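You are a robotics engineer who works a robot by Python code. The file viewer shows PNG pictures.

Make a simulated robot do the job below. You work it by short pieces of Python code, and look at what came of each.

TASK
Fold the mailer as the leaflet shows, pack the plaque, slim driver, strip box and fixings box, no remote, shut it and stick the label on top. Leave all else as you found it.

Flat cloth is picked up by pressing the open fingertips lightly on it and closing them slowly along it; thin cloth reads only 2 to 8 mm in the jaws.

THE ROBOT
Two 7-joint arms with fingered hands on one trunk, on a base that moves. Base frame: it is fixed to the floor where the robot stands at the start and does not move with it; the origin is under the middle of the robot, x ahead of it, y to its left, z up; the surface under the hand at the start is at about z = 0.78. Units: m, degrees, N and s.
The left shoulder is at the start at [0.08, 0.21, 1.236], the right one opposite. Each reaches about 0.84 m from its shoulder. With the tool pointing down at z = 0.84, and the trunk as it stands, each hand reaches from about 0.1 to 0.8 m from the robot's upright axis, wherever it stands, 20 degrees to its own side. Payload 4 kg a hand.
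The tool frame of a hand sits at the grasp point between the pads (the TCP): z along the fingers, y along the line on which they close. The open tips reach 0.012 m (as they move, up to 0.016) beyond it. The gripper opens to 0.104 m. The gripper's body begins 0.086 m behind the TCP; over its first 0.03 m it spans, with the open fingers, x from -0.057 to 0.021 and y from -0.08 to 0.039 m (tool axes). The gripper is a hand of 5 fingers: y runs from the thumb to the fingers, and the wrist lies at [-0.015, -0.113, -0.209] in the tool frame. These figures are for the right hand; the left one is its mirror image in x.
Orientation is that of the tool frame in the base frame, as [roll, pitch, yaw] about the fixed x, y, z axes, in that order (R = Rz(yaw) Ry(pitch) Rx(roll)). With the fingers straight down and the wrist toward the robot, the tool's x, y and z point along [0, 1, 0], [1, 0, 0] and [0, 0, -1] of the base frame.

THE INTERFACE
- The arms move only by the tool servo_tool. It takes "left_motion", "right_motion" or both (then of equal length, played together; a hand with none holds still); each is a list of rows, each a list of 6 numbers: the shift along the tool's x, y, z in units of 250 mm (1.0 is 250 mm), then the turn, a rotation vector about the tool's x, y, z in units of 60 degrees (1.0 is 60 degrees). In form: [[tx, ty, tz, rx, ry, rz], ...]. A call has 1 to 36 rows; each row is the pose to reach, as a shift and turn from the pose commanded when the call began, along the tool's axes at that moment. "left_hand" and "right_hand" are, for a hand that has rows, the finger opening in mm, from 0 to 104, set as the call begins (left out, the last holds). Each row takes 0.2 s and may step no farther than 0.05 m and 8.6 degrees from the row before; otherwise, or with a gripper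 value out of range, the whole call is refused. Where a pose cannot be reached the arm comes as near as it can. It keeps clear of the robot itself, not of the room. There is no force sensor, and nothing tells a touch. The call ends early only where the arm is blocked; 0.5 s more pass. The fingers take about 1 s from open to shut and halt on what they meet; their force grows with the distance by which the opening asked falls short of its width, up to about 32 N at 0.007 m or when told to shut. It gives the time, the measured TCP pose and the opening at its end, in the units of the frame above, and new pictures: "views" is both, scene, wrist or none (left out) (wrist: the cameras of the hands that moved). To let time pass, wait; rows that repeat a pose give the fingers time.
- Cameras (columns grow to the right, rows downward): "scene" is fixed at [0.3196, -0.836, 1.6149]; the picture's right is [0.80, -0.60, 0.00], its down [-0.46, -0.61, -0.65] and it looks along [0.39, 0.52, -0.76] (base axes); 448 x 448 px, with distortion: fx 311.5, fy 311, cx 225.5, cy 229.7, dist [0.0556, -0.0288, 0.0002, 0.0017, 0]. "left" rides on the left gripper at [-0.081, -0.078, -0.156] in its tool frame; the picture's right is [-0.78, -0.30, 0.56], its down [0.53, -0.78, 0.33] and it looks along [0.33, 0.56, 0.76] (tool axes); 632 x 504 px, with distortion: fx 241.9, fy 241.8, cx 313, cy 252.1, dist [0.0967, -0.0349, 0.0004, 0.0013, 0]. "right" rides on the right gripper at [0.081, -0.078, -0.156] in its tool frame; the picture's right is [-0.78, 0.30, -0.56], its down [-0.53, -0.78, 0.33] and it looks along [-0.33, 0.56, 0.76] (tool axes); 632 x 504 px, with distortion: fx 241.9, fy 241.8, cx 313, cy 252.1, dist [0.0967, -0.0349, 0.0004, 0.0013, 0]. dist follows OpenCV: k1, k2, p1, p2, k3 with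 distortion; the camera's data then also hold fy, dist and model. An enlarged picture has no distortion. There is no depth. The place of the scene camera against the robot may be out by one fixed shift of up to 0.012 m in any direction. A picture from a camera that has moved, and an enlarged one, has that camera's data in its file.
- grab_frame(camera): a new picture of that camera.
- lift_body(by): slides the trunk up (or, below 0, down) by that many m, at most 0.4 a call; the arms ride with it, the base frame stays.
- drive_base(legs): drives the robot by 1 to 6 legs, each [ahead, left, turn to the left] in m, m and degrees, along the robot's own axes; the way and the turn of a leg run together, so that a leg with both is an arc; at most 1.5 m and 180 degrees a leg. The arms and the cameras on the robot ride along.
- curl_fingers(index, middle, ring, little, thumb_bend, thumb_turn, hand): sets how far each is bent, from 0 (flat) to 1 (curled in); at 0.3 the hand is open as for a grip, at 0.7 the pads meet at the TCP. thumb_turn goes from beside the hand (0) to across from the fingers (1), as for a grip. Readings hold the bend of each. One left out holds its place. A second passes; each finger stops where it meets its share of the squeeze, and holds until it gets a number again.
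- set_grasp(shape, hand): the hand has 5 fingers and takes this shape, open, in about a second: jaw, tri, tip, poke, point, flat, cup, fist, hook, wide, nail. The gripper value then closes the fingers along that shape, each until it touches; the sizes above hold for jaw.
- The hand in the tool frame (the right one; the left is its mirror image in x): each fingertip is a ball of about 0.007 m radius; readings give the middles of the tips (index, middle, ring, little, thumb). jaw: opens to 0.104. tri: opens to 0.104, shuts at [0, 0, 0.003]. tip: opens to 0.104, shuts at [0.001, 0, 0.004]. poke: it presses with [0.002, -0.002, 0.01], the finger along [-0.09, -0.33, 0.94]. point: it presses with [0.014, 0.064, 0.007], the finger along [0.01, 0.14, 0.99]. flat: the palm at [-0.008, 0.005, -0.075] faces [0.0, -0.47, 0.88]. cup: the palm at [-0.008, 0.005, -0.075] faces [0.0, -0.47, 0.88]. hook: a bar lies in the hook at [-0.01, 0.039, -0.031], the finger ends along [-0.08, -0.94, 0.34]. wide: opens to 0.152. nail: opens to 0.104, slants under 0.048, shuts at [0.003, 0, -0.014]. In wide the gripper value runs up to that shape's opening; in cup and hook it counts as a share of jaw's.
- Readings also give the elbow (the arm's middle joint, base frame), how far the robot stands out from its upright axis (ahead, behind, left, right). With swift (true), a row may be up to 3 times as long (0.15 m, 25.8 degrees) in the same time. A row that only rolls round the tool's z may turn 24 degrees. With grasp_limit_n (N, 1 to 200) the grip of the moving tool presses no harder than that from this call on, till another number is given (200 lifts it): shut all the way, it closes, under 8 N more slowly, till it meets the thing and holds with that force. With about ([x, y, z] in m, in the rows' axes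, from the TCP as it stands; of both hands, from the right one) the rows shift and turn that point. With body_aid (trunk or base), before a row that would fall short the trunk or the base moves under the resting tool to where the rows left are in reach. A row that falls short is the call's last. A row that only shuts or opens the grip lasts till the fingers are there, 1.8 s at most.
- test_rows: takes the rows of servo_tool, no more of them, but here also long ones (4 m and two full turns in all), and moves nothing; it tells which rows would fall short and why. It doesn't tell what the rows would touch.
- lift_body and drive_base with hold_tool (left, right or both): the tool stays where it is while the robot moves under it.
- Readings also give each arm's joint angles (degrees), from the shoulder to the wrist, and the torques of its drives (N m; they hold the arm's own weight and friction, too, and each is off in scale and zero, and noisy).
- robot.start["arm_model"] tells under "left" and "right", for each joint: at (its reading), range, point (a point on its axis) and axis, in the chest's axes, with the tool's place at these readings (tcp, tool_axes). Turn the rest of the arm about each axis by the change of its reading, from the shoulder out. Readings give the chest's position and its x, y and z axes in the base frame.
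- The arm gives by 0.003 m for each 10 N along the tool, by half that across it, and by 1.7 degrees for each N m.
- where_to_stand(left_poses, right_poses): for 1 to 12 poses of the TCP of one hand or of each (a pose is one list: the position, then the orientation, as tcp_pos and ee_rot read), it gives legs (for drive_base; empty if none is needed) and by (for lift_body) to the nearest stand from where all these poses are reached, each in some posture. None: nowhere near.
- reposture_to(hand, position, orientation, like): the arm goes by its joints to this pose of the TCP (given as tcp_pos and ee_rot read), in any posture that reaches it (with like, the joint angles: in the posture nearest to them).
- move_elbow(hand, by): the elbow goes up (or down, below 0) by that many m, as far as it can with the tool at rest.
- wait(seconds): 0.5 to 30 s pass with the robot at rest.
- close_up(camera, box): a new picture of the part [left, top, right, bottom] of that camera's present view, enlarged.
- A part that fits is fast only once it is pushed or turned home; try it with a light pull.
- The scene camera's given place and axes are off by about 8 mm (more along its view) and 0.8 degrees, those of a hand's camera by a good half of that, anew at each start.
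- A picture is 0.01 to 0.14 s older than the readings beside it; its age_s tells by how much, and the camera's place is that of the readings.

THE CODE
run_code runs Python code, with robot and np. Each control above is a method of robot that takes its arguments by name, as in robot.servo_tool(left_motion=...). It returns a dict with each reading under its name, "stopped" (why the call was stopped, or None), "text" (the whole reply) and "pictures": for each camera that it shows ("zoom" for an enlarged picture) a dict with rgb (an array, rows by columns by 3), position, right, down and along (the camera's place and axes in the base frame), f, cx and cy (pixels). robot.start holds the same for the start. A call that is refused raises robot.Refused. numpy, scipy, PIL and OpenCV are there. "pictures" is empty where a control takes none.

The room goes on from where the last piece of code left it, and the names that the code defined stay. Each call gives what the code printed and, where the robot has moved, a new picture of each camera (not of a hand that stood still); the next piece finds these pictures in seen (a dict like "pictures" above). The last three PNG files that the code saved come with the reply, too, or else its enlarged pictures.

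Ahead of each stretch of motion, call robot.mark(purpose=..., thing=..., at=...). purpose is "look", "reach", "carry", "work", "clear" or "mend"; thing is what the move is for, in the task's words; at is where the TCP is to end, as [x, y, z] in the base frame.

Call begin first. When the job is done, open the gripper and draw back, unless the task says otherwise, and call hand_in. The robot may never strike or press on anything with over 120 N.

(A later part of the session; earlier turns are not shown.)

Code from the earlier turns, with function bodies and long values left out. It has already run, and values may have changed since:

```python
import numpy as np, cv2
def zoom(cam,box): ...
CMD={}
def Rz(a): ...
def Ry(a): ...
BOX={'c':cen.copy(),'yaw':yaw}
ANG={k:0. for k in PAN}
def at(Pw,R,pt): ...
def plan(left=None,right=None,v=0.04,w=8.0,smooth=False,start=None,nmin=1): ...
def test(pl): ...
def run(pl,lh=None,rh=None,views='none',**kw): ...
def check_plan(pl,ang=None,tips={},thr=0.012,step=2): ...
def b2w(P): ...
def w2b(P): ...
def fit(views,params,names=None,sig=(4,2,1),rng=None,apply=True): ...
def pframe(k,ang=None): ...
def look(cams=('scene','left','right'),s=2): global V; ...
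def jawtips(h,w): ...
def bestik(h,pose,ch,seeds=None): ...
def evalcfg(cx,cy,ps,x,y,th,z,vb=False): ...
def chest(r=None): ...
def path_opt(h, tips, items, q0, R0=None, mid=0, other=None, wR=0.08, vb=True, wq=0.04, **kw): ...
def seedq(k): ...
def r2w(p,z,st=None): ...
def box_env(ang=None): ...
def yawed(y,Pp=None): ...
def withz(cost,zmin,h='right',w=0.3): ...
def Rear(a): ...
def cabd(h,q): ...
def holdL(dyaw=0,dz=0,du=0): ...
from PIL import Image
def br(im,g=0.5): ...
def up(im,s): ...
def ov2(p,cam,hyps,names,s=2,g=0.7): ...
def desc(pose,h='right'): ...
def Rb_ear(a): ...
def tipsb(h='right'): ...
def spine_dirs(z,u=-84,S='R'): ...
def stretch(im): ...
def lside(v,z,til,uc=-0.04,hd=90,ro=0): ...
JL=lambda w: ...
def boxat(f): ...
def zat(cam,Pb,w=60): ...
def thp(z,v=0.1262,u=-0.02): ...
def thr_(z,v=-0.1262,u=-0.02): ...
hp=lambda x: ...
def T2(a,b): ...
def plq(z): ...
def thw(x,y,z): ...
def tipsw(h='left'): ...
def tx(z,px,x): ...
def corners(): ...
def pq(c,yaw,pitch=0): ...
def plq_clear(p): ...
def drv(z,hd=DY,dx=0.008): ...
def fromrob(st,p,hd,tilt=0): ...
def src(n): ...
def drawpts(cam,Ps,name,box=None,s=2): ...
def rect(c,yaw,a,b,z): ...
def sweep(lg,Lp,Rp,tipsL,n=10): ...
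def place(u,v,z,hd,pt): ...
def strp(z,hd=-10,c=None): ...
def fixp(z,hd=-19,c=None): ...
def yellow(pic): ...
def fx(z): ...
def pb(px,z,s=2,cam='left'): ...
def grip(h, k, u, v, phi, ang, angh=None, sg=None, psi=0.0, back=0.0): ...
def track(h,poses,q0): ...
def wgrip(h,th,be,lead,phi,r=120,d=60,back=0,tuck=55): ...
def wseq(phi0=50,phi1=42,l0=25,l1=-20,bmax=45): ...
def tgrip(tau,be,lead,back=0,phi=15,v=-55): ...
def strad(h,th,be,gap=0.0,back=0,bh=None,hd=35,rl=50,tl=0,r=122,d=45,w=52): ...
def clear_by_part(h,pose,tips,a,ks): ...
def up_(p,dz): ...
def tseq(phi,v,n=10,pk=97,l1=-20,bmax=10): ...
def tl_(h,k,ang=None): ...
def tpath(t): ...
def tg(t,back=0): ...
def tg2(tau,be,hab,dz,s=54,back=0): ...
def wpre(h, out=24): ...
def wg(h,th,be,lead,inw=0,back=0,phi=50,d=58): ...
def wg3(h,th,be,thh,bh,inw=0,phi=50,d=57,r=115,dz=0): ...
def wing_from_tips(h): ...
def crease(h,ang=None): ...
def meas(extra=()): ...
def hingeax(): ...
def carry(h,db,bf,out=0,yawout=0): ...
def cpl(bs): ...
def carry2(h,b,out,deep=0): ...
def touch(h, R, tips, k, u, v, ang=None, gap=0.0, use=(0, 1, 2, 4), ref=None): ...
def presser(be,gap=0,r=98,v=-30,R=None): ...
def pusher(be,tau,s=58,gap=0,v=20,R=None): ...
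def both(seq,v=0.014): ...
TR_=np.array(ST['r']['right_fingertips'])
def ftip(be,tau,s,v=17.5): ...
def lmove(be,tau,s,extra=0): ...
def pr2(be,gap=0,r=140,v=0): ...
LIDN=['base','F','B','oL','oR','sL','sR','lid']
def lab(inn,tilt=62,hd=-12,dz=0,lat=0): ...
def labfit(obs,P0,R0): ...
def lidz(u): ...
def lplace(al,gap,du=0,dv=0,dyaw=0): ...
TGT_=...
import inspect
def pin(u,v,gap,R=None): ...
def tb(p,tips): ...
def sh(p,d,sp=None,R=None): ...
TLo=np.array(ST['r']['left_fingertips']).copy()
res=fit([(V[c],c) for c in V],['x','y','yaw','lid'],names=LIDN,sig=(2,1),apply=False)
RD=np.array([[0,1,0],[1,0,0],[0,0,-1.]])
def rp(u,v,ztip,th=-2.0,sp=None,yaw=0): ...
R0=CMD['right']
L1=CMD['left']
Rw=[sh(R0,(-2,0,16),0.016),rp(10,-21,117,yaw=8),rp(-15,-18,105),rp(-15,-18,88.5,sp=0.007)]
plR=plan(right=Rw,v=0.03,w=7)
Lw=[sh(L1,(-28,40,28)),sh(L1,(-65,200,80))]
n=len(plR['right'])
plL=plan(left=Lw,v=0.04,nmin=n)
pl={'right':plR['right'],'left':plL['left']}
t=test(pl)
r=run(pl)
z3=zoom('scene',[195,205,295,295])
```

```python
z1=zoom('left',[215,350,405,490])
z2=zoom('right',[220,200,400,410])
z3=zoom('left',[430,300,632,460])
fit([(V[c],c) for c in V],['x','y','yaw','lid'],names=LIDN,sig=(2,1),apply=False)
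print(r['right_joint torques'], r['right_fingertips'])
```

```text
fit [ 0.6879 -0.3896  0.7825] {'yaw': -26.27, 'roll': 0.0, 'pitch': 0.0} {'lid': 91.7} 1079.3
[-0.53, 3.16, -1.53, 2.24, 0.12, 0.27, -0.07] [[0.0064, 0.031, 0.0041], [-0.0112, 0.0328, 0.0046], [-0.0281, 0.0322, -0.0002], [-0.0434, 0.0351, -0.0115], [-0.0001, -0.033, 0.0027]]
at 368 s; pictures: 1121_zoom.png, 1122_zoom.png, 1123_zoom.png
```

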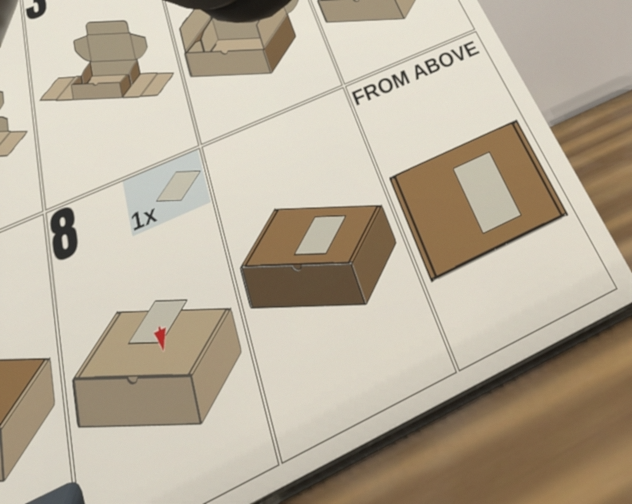

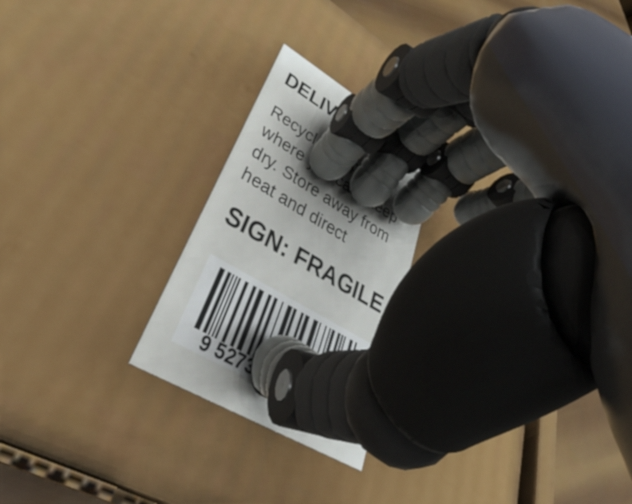

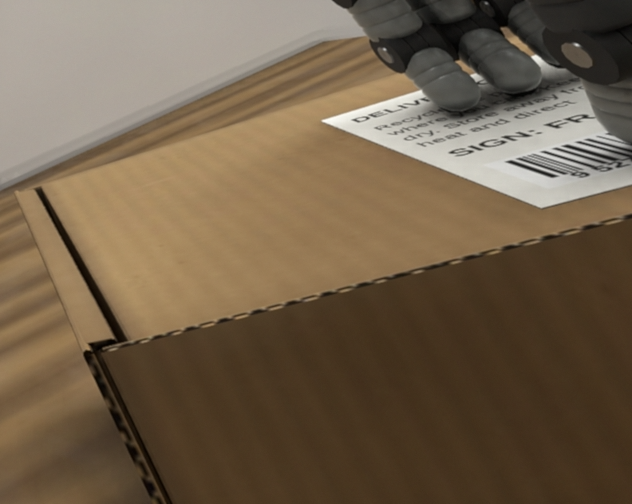

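```python
R0=CMD['right']
Rw=[rp(-10,-14,104,sp=0.017),rp(-1,2,104),rp(-1,3,86,sp=0.009)]
pl=plan(right=Rw,v=0.022,w=7)
print(len(pl['right']),[tb(p,jawtips('right',78))[[0,4]].round(0).tolist() for p in pl['right']])
t=test(pl); check_plan(pl,tips={'left':TLo,'right':jawtips('right',78)},step=2)
assert 'every row is in reach' in t['text']
robot.mark(purpose='work',thing='label',at=[float(x) for x in Rw[-1][0]])
r=run(pl,rh=78)
print(tipsb('right').round(1))
look()
z2=zoom('right',[220,190,420,410])
z3=zoom('scene',[195,205,295,295])
```

```text
4 [[[36.0, -8.0, 106.0], [-57.0, -14.0, 104.0]], [[45.0, 8.0, 106.0], [-48.0, 2.0, 103.0]], [[45.0, 9.0, 97.0], [-48.0, 3.0, 95.0]], [[45.0, 9.0, 88.0], [-48.0, 3.0, 86.0]]]
every row is in reach
right fingertips at the last pose, as now bent (base frame): [[0.719, -0.392, 0.869], [0.712, -0.407, 0.869], [0.705, -0.422, 0.873], [0.701, -0.437, 0.885], [0.657, -0.371, 0.867]]
0 l q[61, -29, -9, 75, -61, 84, 47] el[0.24, -0.15, 1.13]; r q[-70, 15, 50, 77, -33, -53, 36] el[0.25, -0.38, 1.09]; r.th1-lid 10; LR idx2-cam 93
2 l q[61, -29, -9, 75, -61, 84, 47] el[0.24, -0.15, 1.13]; r q[-68, 19, 49, 71, -37, -51, 37] el[0.27, -0.36, 1.1]; r.th1-lid 1; LR idx2-cam 79
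3 l q[61, -29, -9, 75, -61, 84, 47] el[0.24, -0.15, 1.13]; r q[-68, 19, 49, 69, -38, -49, 38] el[0.27, -0.36, 1.1]; r.th1-lid -7; LR idx2-cam 75
t 369.0 stopped None
left tcp [0.6282, -0.1556, 0.9924] rot [106.4, 6.6, 57.6] w 0.0129 elbow [0.2389, -0.1455, 1.1322] q [61.1, -28.4, -8.5, 74.7, -61.0, 84.8, 46.9]
right tcp [0.6886, -0.3841, 0.8789] rot [177.3, 0.1, 65.7] w 0.0782 elbow [0.2702, -0.3589, 1.1024] q [-69.2, 20.0, 51.1, 69.9, -38.6, -49.1, 37.3]
base [0.2181, -0.2117, -18.7] chest [0.2162, -0.2133, 1.3866]
 err right [2.9 0.  6.4] 0.71 tau [-0.45, 3.15, -1.24, 0.29, 0.52, -0.67, -0.14]
["right joints allow a turn about the tool's z of: [90.0, -140.0]"]
[[ 47.   10.5  94. ]
 [ 48.   -6.2  95.3]
 [ 47.4 -22.9  98.4]
 [ 48.  -39.1 112.7]
 [-45.2   3.9  90.7]]
at 369 s; pictures: scene, right, 1129_zoom.png, 1130_zoom.png
```

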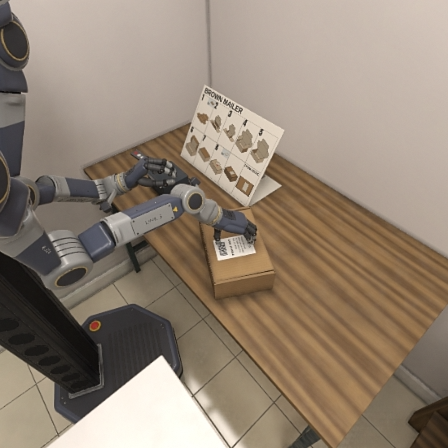

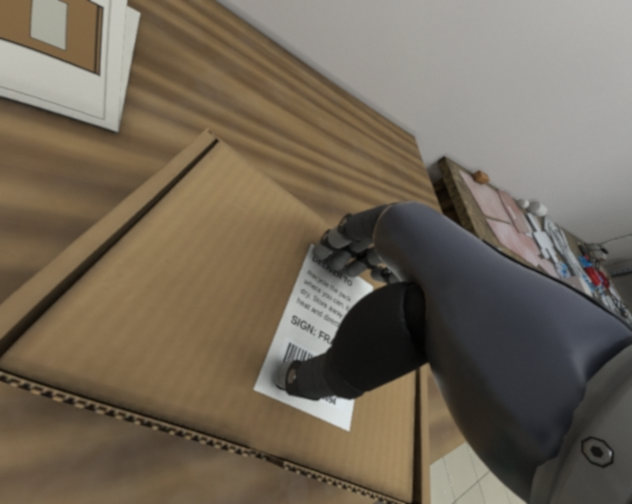

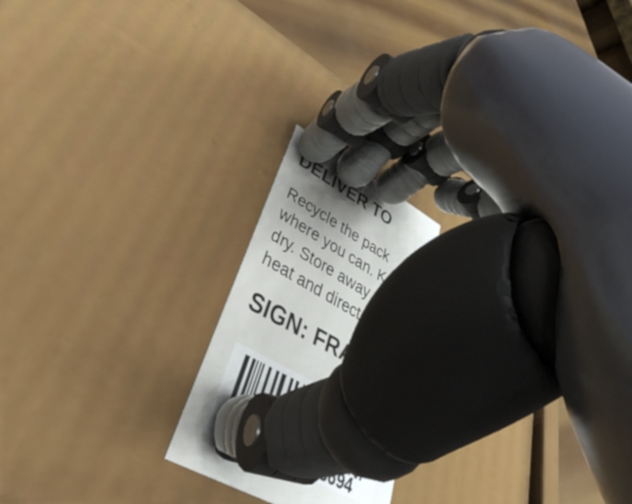

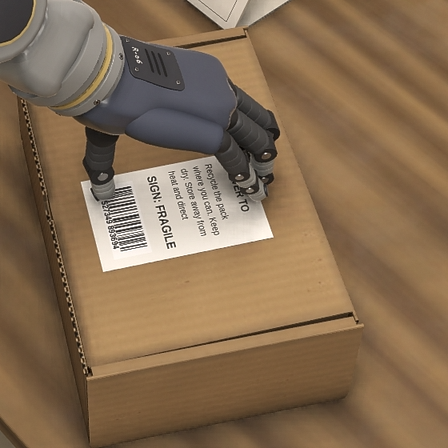

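```python
Rw=[rp(-1,0,103,sp=0.018),rp(-1,-40,104),rp(-1,-42,86,sp=0.009)]
pl=plan(right=Rw,v=0.022,w=7)
print(len(pl['right']),[tb(p,jawtips('right',78))[[0,4]].round(0).tolist() for p in pl['right']])
t=test(pl); check_plan(pl,tips={'left':TLo,'right':jawtips('right',78)},step=2)
assert 'every row is in reach' in t['text']
robot.mark(purpose='work',thing='label',at=[float(x) for x in Rw[-1][0]])
r=run(pl)
print(tipsb('right').round(1))
look()
z2=zoom('right',[180,160,400,410])
z3=zoom('scene',[195,205,295,295])
```

```text
5 [[[45.0, 6.0, 105.0], [-48.0, 0.0, 103.0]], [[45.0, -15.0, 106.0], [-48.0, -21.0, 104.0]], [[45.0, -34.0, 105.0], [-48.0, -40.0, 103.0]], [[45.0, -35.0, 97.0], [-48.0, -41.0, 95.0]], [[45.0, -36.0, 88.0], [-48.0, -42.0, 86.0]]]
every row is in reach
right fingertips at the last pose, as now bent (base frame): [[0.713, -0.439, 0.87], [0.706, -0.454, 0.871], [0.699, -0.469, 0.874], [0.693, -0.483, 0.888], [0.626, -0.406, 0.867]]
0 l q[61, -28, -9, 74, -61, 84, 46] el[0.24, -0.15, 1.13]; r q[-69, 20, 51, 72, -37, -51, 35] el[0.27, -0.36, 1.1]; r.th1-lid 10; LR arm-arm 82
2 l q[61, -28, -9, 74, -61, 84, 46] el[0.24, -0.15, 1.13]; r q[-69, 14, 53, 78, -30, -51, 31] el[0.25, -0.38, 1.09]; r.th1-lid 10; LR arm-arm 102
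4 l q[61, -28, -9, 74, -61, 84, 46] el[0.24, -0.15, 1.13]; r q[-69, 14, 53, 74, -31, -48, 32] el[0.25, -0.38, 1.09]; r.th1-lid -7; LR arm-arm 103
t 370.5 stopped None
left tcp [0.6284, -0.1552, 0.9922] rot [106.4, 6.6, 57.5] w 0.0129 elbow [0.2395, -0.1436, 1.1319] q [61.1, -28.3, -8.5, 74.7, -61.0, 84.8, 46.9]
right tcp [0.6711, -0.4247, 0.8789] rot [177.4, 0.2, 65.8] w 0.0762 elbow [0.2521, -0.3802, 1.0888] q [-67.9, 13.8, 51.7, 75.7, -30.8, -49.2, 32.0]
base [0.218, -0.2117, -18.7] chest [0.2164, -0.2128, 1.3865]
 err right [3.9 0.4 6.4] 0.65 tau [-0.74, 1.91, -1.16, 0.32, 0.39, -0.82, -0.12]
["right joints allow a turn about the tool's z of: [110.0, -150.0]"]
[[ 47.7 -33.6  93.9]
 [ 47.2 -50.9  95.2]
 [ 48.2 -67.1  98.4]
 [ 48.6 -82.1 112.4]
 [-44.4 -40.4  90.8]]
at 370 s; pictures: scene, right, 1137_zoom.png, 1138_zoom.png
```

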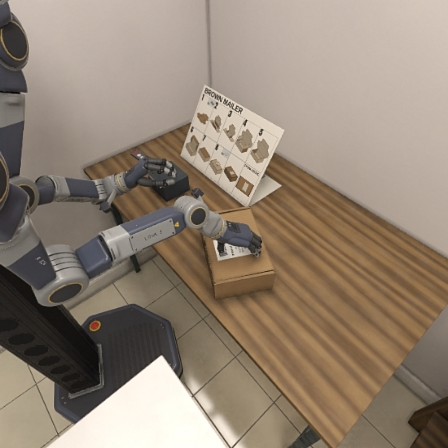

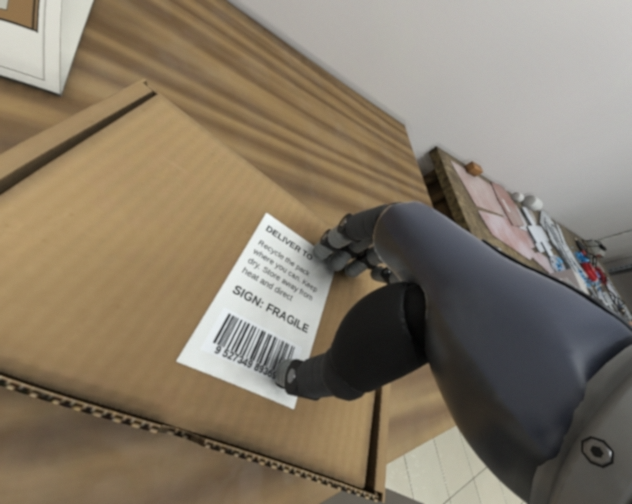

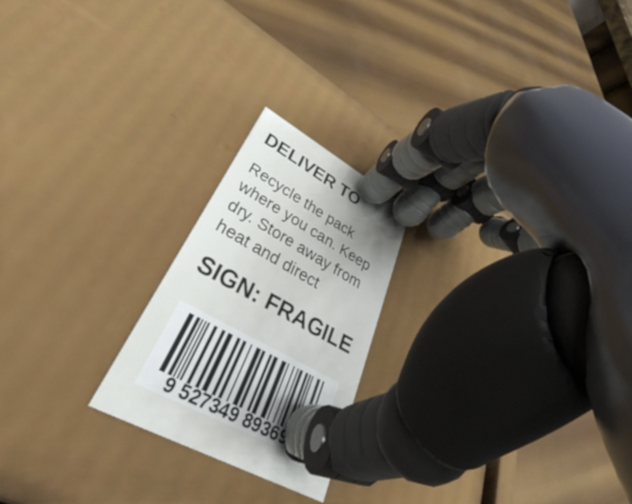

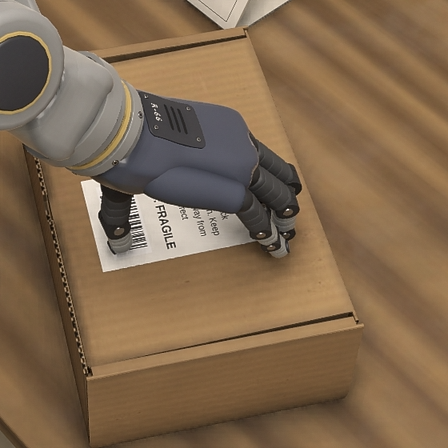

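```python
R0=CMD['right'];L2=CMD['left']
Rw=[rp(-2,-42,116,sp=0.02),rp(-30,-55,190),rp(-75,-75,265)]
plR=plan(right=Rw,v=0.04)
n=len(plR['right'])
plL=plan(left=[sh(L2,(-45,20,40))],nmin=n)
pl={'right':plR['right'],'left':plL['left']}
t=test(pl); check_plan(pl,tips={'left':jawtips('left',90),'right':jawtips('right',78)},step=1)
assert 'every row is in reach' in t['text']
robot.mark(purpose='clear',thing='mailer',at=[float(x) for x in Rw[-1][0]])
r=run(pl,lh=90)
look()
z2=zoom('right',[60,200,400,470])
z3=zoom('scene',[190,195,300,305])
z1=zoom('left',[400,300,632,490])
```

```text
every row is in reach
left fingertips at the last pose, as now bent (base frame): [[0.599, -0.131, 1.043], [0.609, -0.116, 1.041], [0.565, -0.069, 1.037], [0.565, -0.056, 1.037], [0.595, -0.121, 1.016]]
right fingertips at the last pose, as now bent (base frame): [[0.632, -0.438, 1.049], [0.624, -0.453, 1.05], [0.618, -0.468, 1.053], [0.613, -0.481, 1.067], [0.545, -0.405, 1.046]]
0 l q[61, -29, -7, 76, -61, 85, 48] el[0.23, -0.15, 1.13]; r q[-68, 14, 52, 78, -29, -52, 31] el[0.25, -0.38, 1.09]; r.th1-lid 12; LR arm-arm 103
1 l q[60, -30, -5, 78, -62, 86, 50] el[0.23, -0.15, 1.14]; r q[-70, 13, 51, 84, -28, -57, 30] el[0.24, -0.39, 1.09]; LR arm-arm 106
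2 l q[60, -31, -4, 80, -62, 87, 51] el[0.23, -0.15, 1.14]; r q[-72, 10, 51, 93, -26, -65, 29] el[0.24, -0.39, 1.09]; LR arm-arm 112
3 l q[59, -32, -2, 82, -62, 87, 53] el[0.22, -0.15, 1.14]; r q[-74, 9, 51, 101, -25, -72, 28] el[0.23, -0.4, 1.09]; LR arm-arm 118
4 l q[59, -33, 0, 84, -62, 88, 54] el[0.22, -0.15, 1.14]; r q[-75, 7, 50, 109, -24, -79, 27] el[0.22, -0.41, 1.09]; LR arm-arm 125
5 l q[58, -33, 2, 86, -62, 89, 56] el[0.22, -0.16, 1.15]; r q[-76, 7, 49, 116, -24, -86, 26] el[0.22, -0.41, 1.09]; LR arm-arm 126
t 372.2 stopped None
left tcp [0.5978, -0.1198, 1.0312] rot [106.6, 6.7, 57.6] w 0.0922 elbow [0.2302, -0.166, 1.1454] q [63.3, -33.3, 0.9, 85.9, -64.8, 91.6, 57.4]
right tcp [0.5896, -0.4249, 1.0512] rot [177.9, 0.2, 65.9] w 0.0782 elbow [0.2251, -0.4112, 1.0844] q [-74.3, 6.4, 47.1, 116.2, -24.2, -85.6, 25.6]
base [0.218, -0.2117, -18.7] chest [0.2173, -0.2137, 1.3856]
 err right [ 3.5 -0.2 -0.3] 0.32 tau [0.57, 3.01, -0.69, 4.07, -0.35, 0.9, -0.06]
 err left [2.4 1.6 0.5] 0.2 tau [-0.71, -3.69, 0.4, 4.17, 1.43, 0.6, 0.04]
["left joints allow a turn about the tool's z of: [150.0, -50.0]", "right joints allow a turn about the tool's z of: [180.0, -90.0]"]
at 372 s; pictures: scene, right, left, 1145_zoom.png, 1146_zoom.png, 1147_zoom.png
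```

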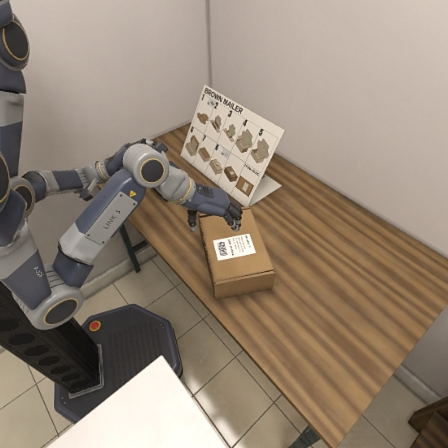

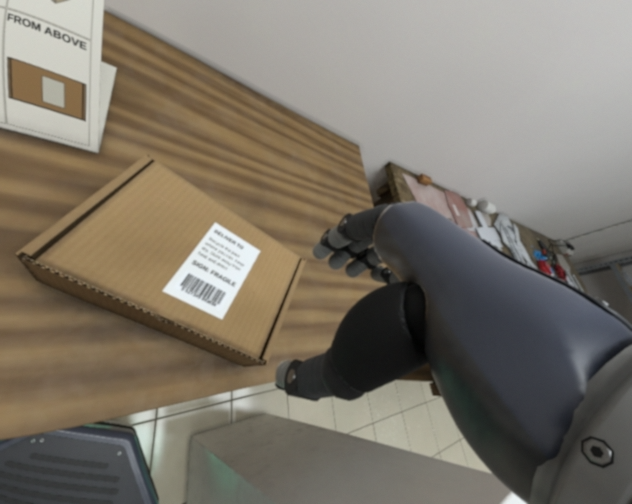

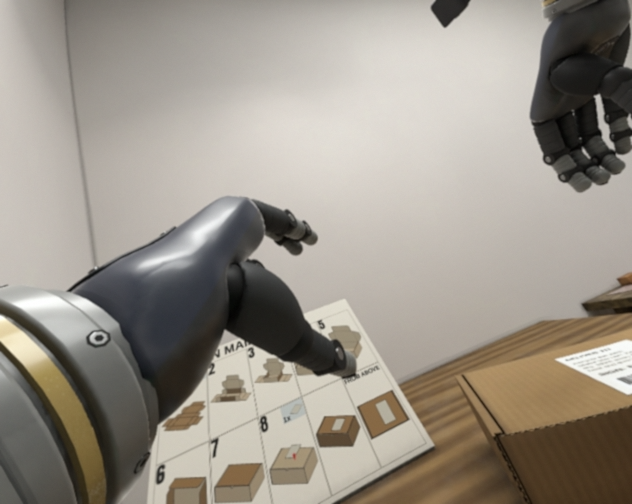

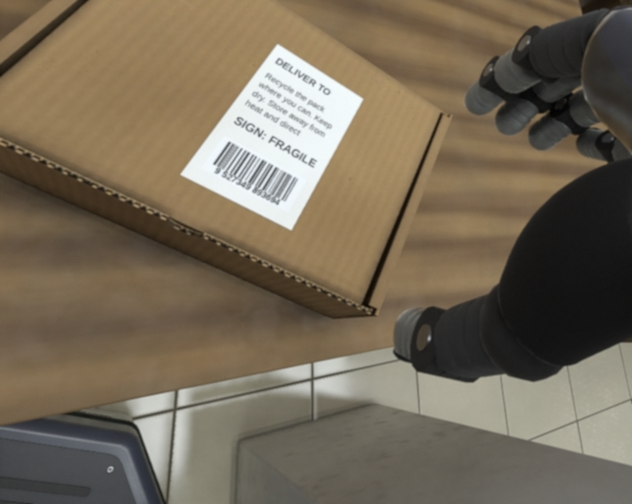

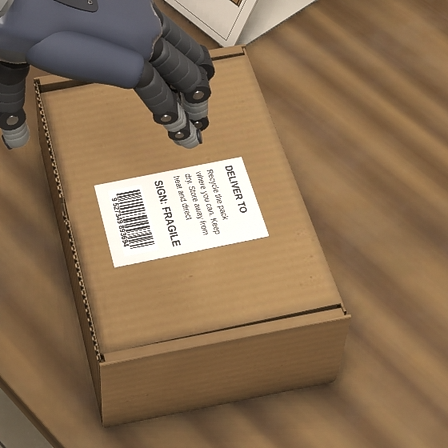

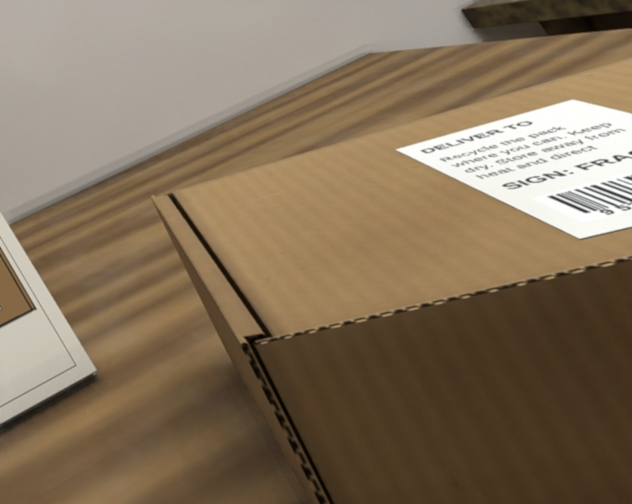

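```python
robot.wait(seconds=2)
look()
zz=zoom('scene',[190,195,300,305]);im=zz['rgb']
zr=zoom('right',[0,130,330,394])
def corners(z):
    g=z['rgb'].min(axis=2);m=(g>190).astype(np.uint8)
    m=cv2.morphologyEx(m,cv2.MORPH_CLOSE,np.ones((5,5),np.uint8))
    cs,_=cv2.findContours(m,cv2.RETR_EXTERNAL,cv2.CHAIN_APPROX_NONE)
    c=max(cs,key=cv2.contourArea);return cv2.approxPolyDP(cv2.convexHull(c),6,True)[:,0]
def rayz(z,px,zb):
    d=np.array(z['along'])+np.array(z['right'])*(px[0]-z['cx'])/z['f']+np.array(z['down'])*(px[1]-z['cy'])/z['f']
    p=np.array(z['position']);return w2b(p+d*(0.7825+zb-p[2])/d[2])*1000
C=corners(zz);print(C)
Lc=np.array([rayz(zz,c,0.087) for c in C])
Bc=np.array([rayz(zz,c,0.089) for c in [(34,79),(243,46),(352,316),(101,364)]])
print(Lc.round(1));print(Bc.round(1));print('label centre - box centre',(Lc.mean(0)-Bc.mean(0)).round(1))
s0=robot.start['pictures']['scene']['rgb'];s1=V['scene']['rgb']
Image.fromarray(np.hstack([cv2.resize(s0,None,fx=1.6,fy=1.6),cv2.resize(s1,None,fx=1.6,fy=1.6)])).save('cmp.png')
Image.fromarray(zr['rgb']).save('r.png');Image.fromarray(im).save('s.png')
```

```text
[[241 157]
 [268 235]
 [114 266]
 [ 95 185]]
[[ 56.3  24.   87. ]
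 [ 55.9 -50.8  87. ]
 [-58.3 -53.1  87. ]
 [-57.3  21.6  87. ]]
[[ -84.4  136.5   89. ]
 [  88.5  135.7   89. ]
 [  92.6 -130.7   89. ]
 [ -83.  -130.1   89. ]]
label centre - box centre [ -4.3 -17.4  -2. ]
at 374 s; pictures: scene, cmp.png, r.png, s.png
```

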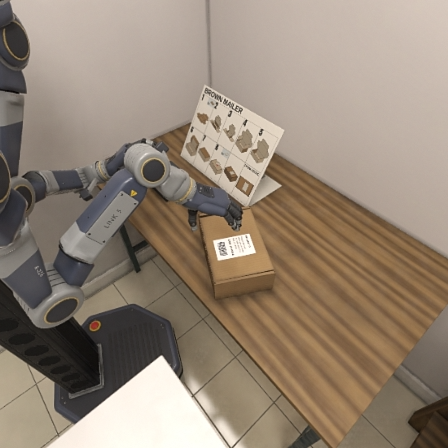

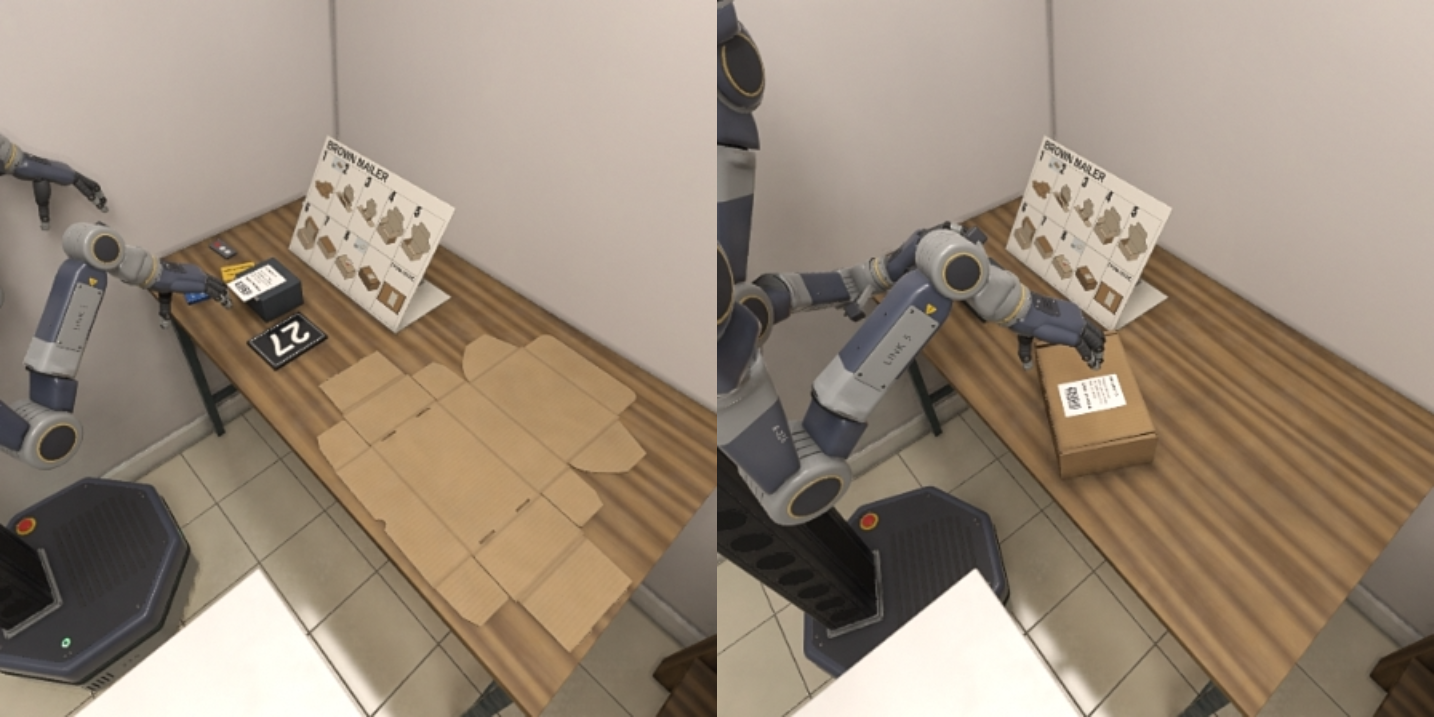

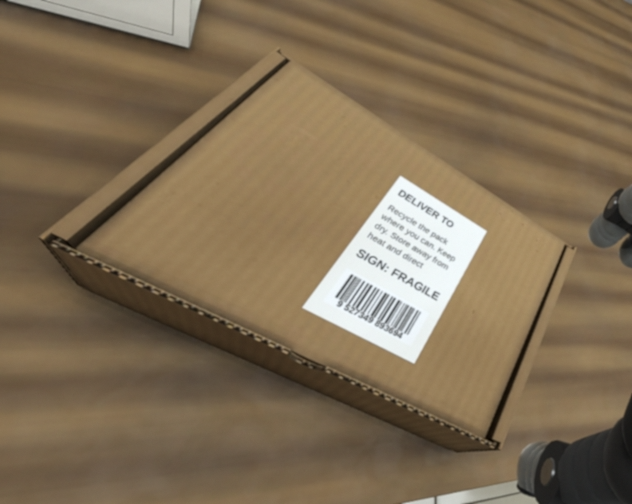

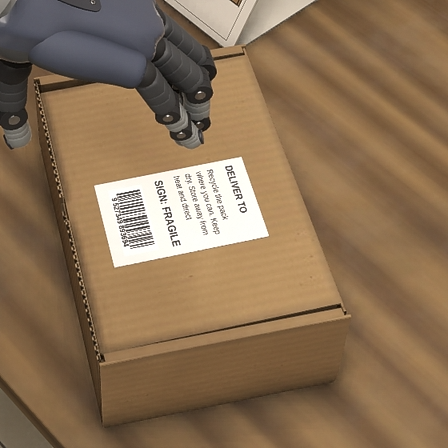

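Request:
hand_in()

```text
Handed in.
```

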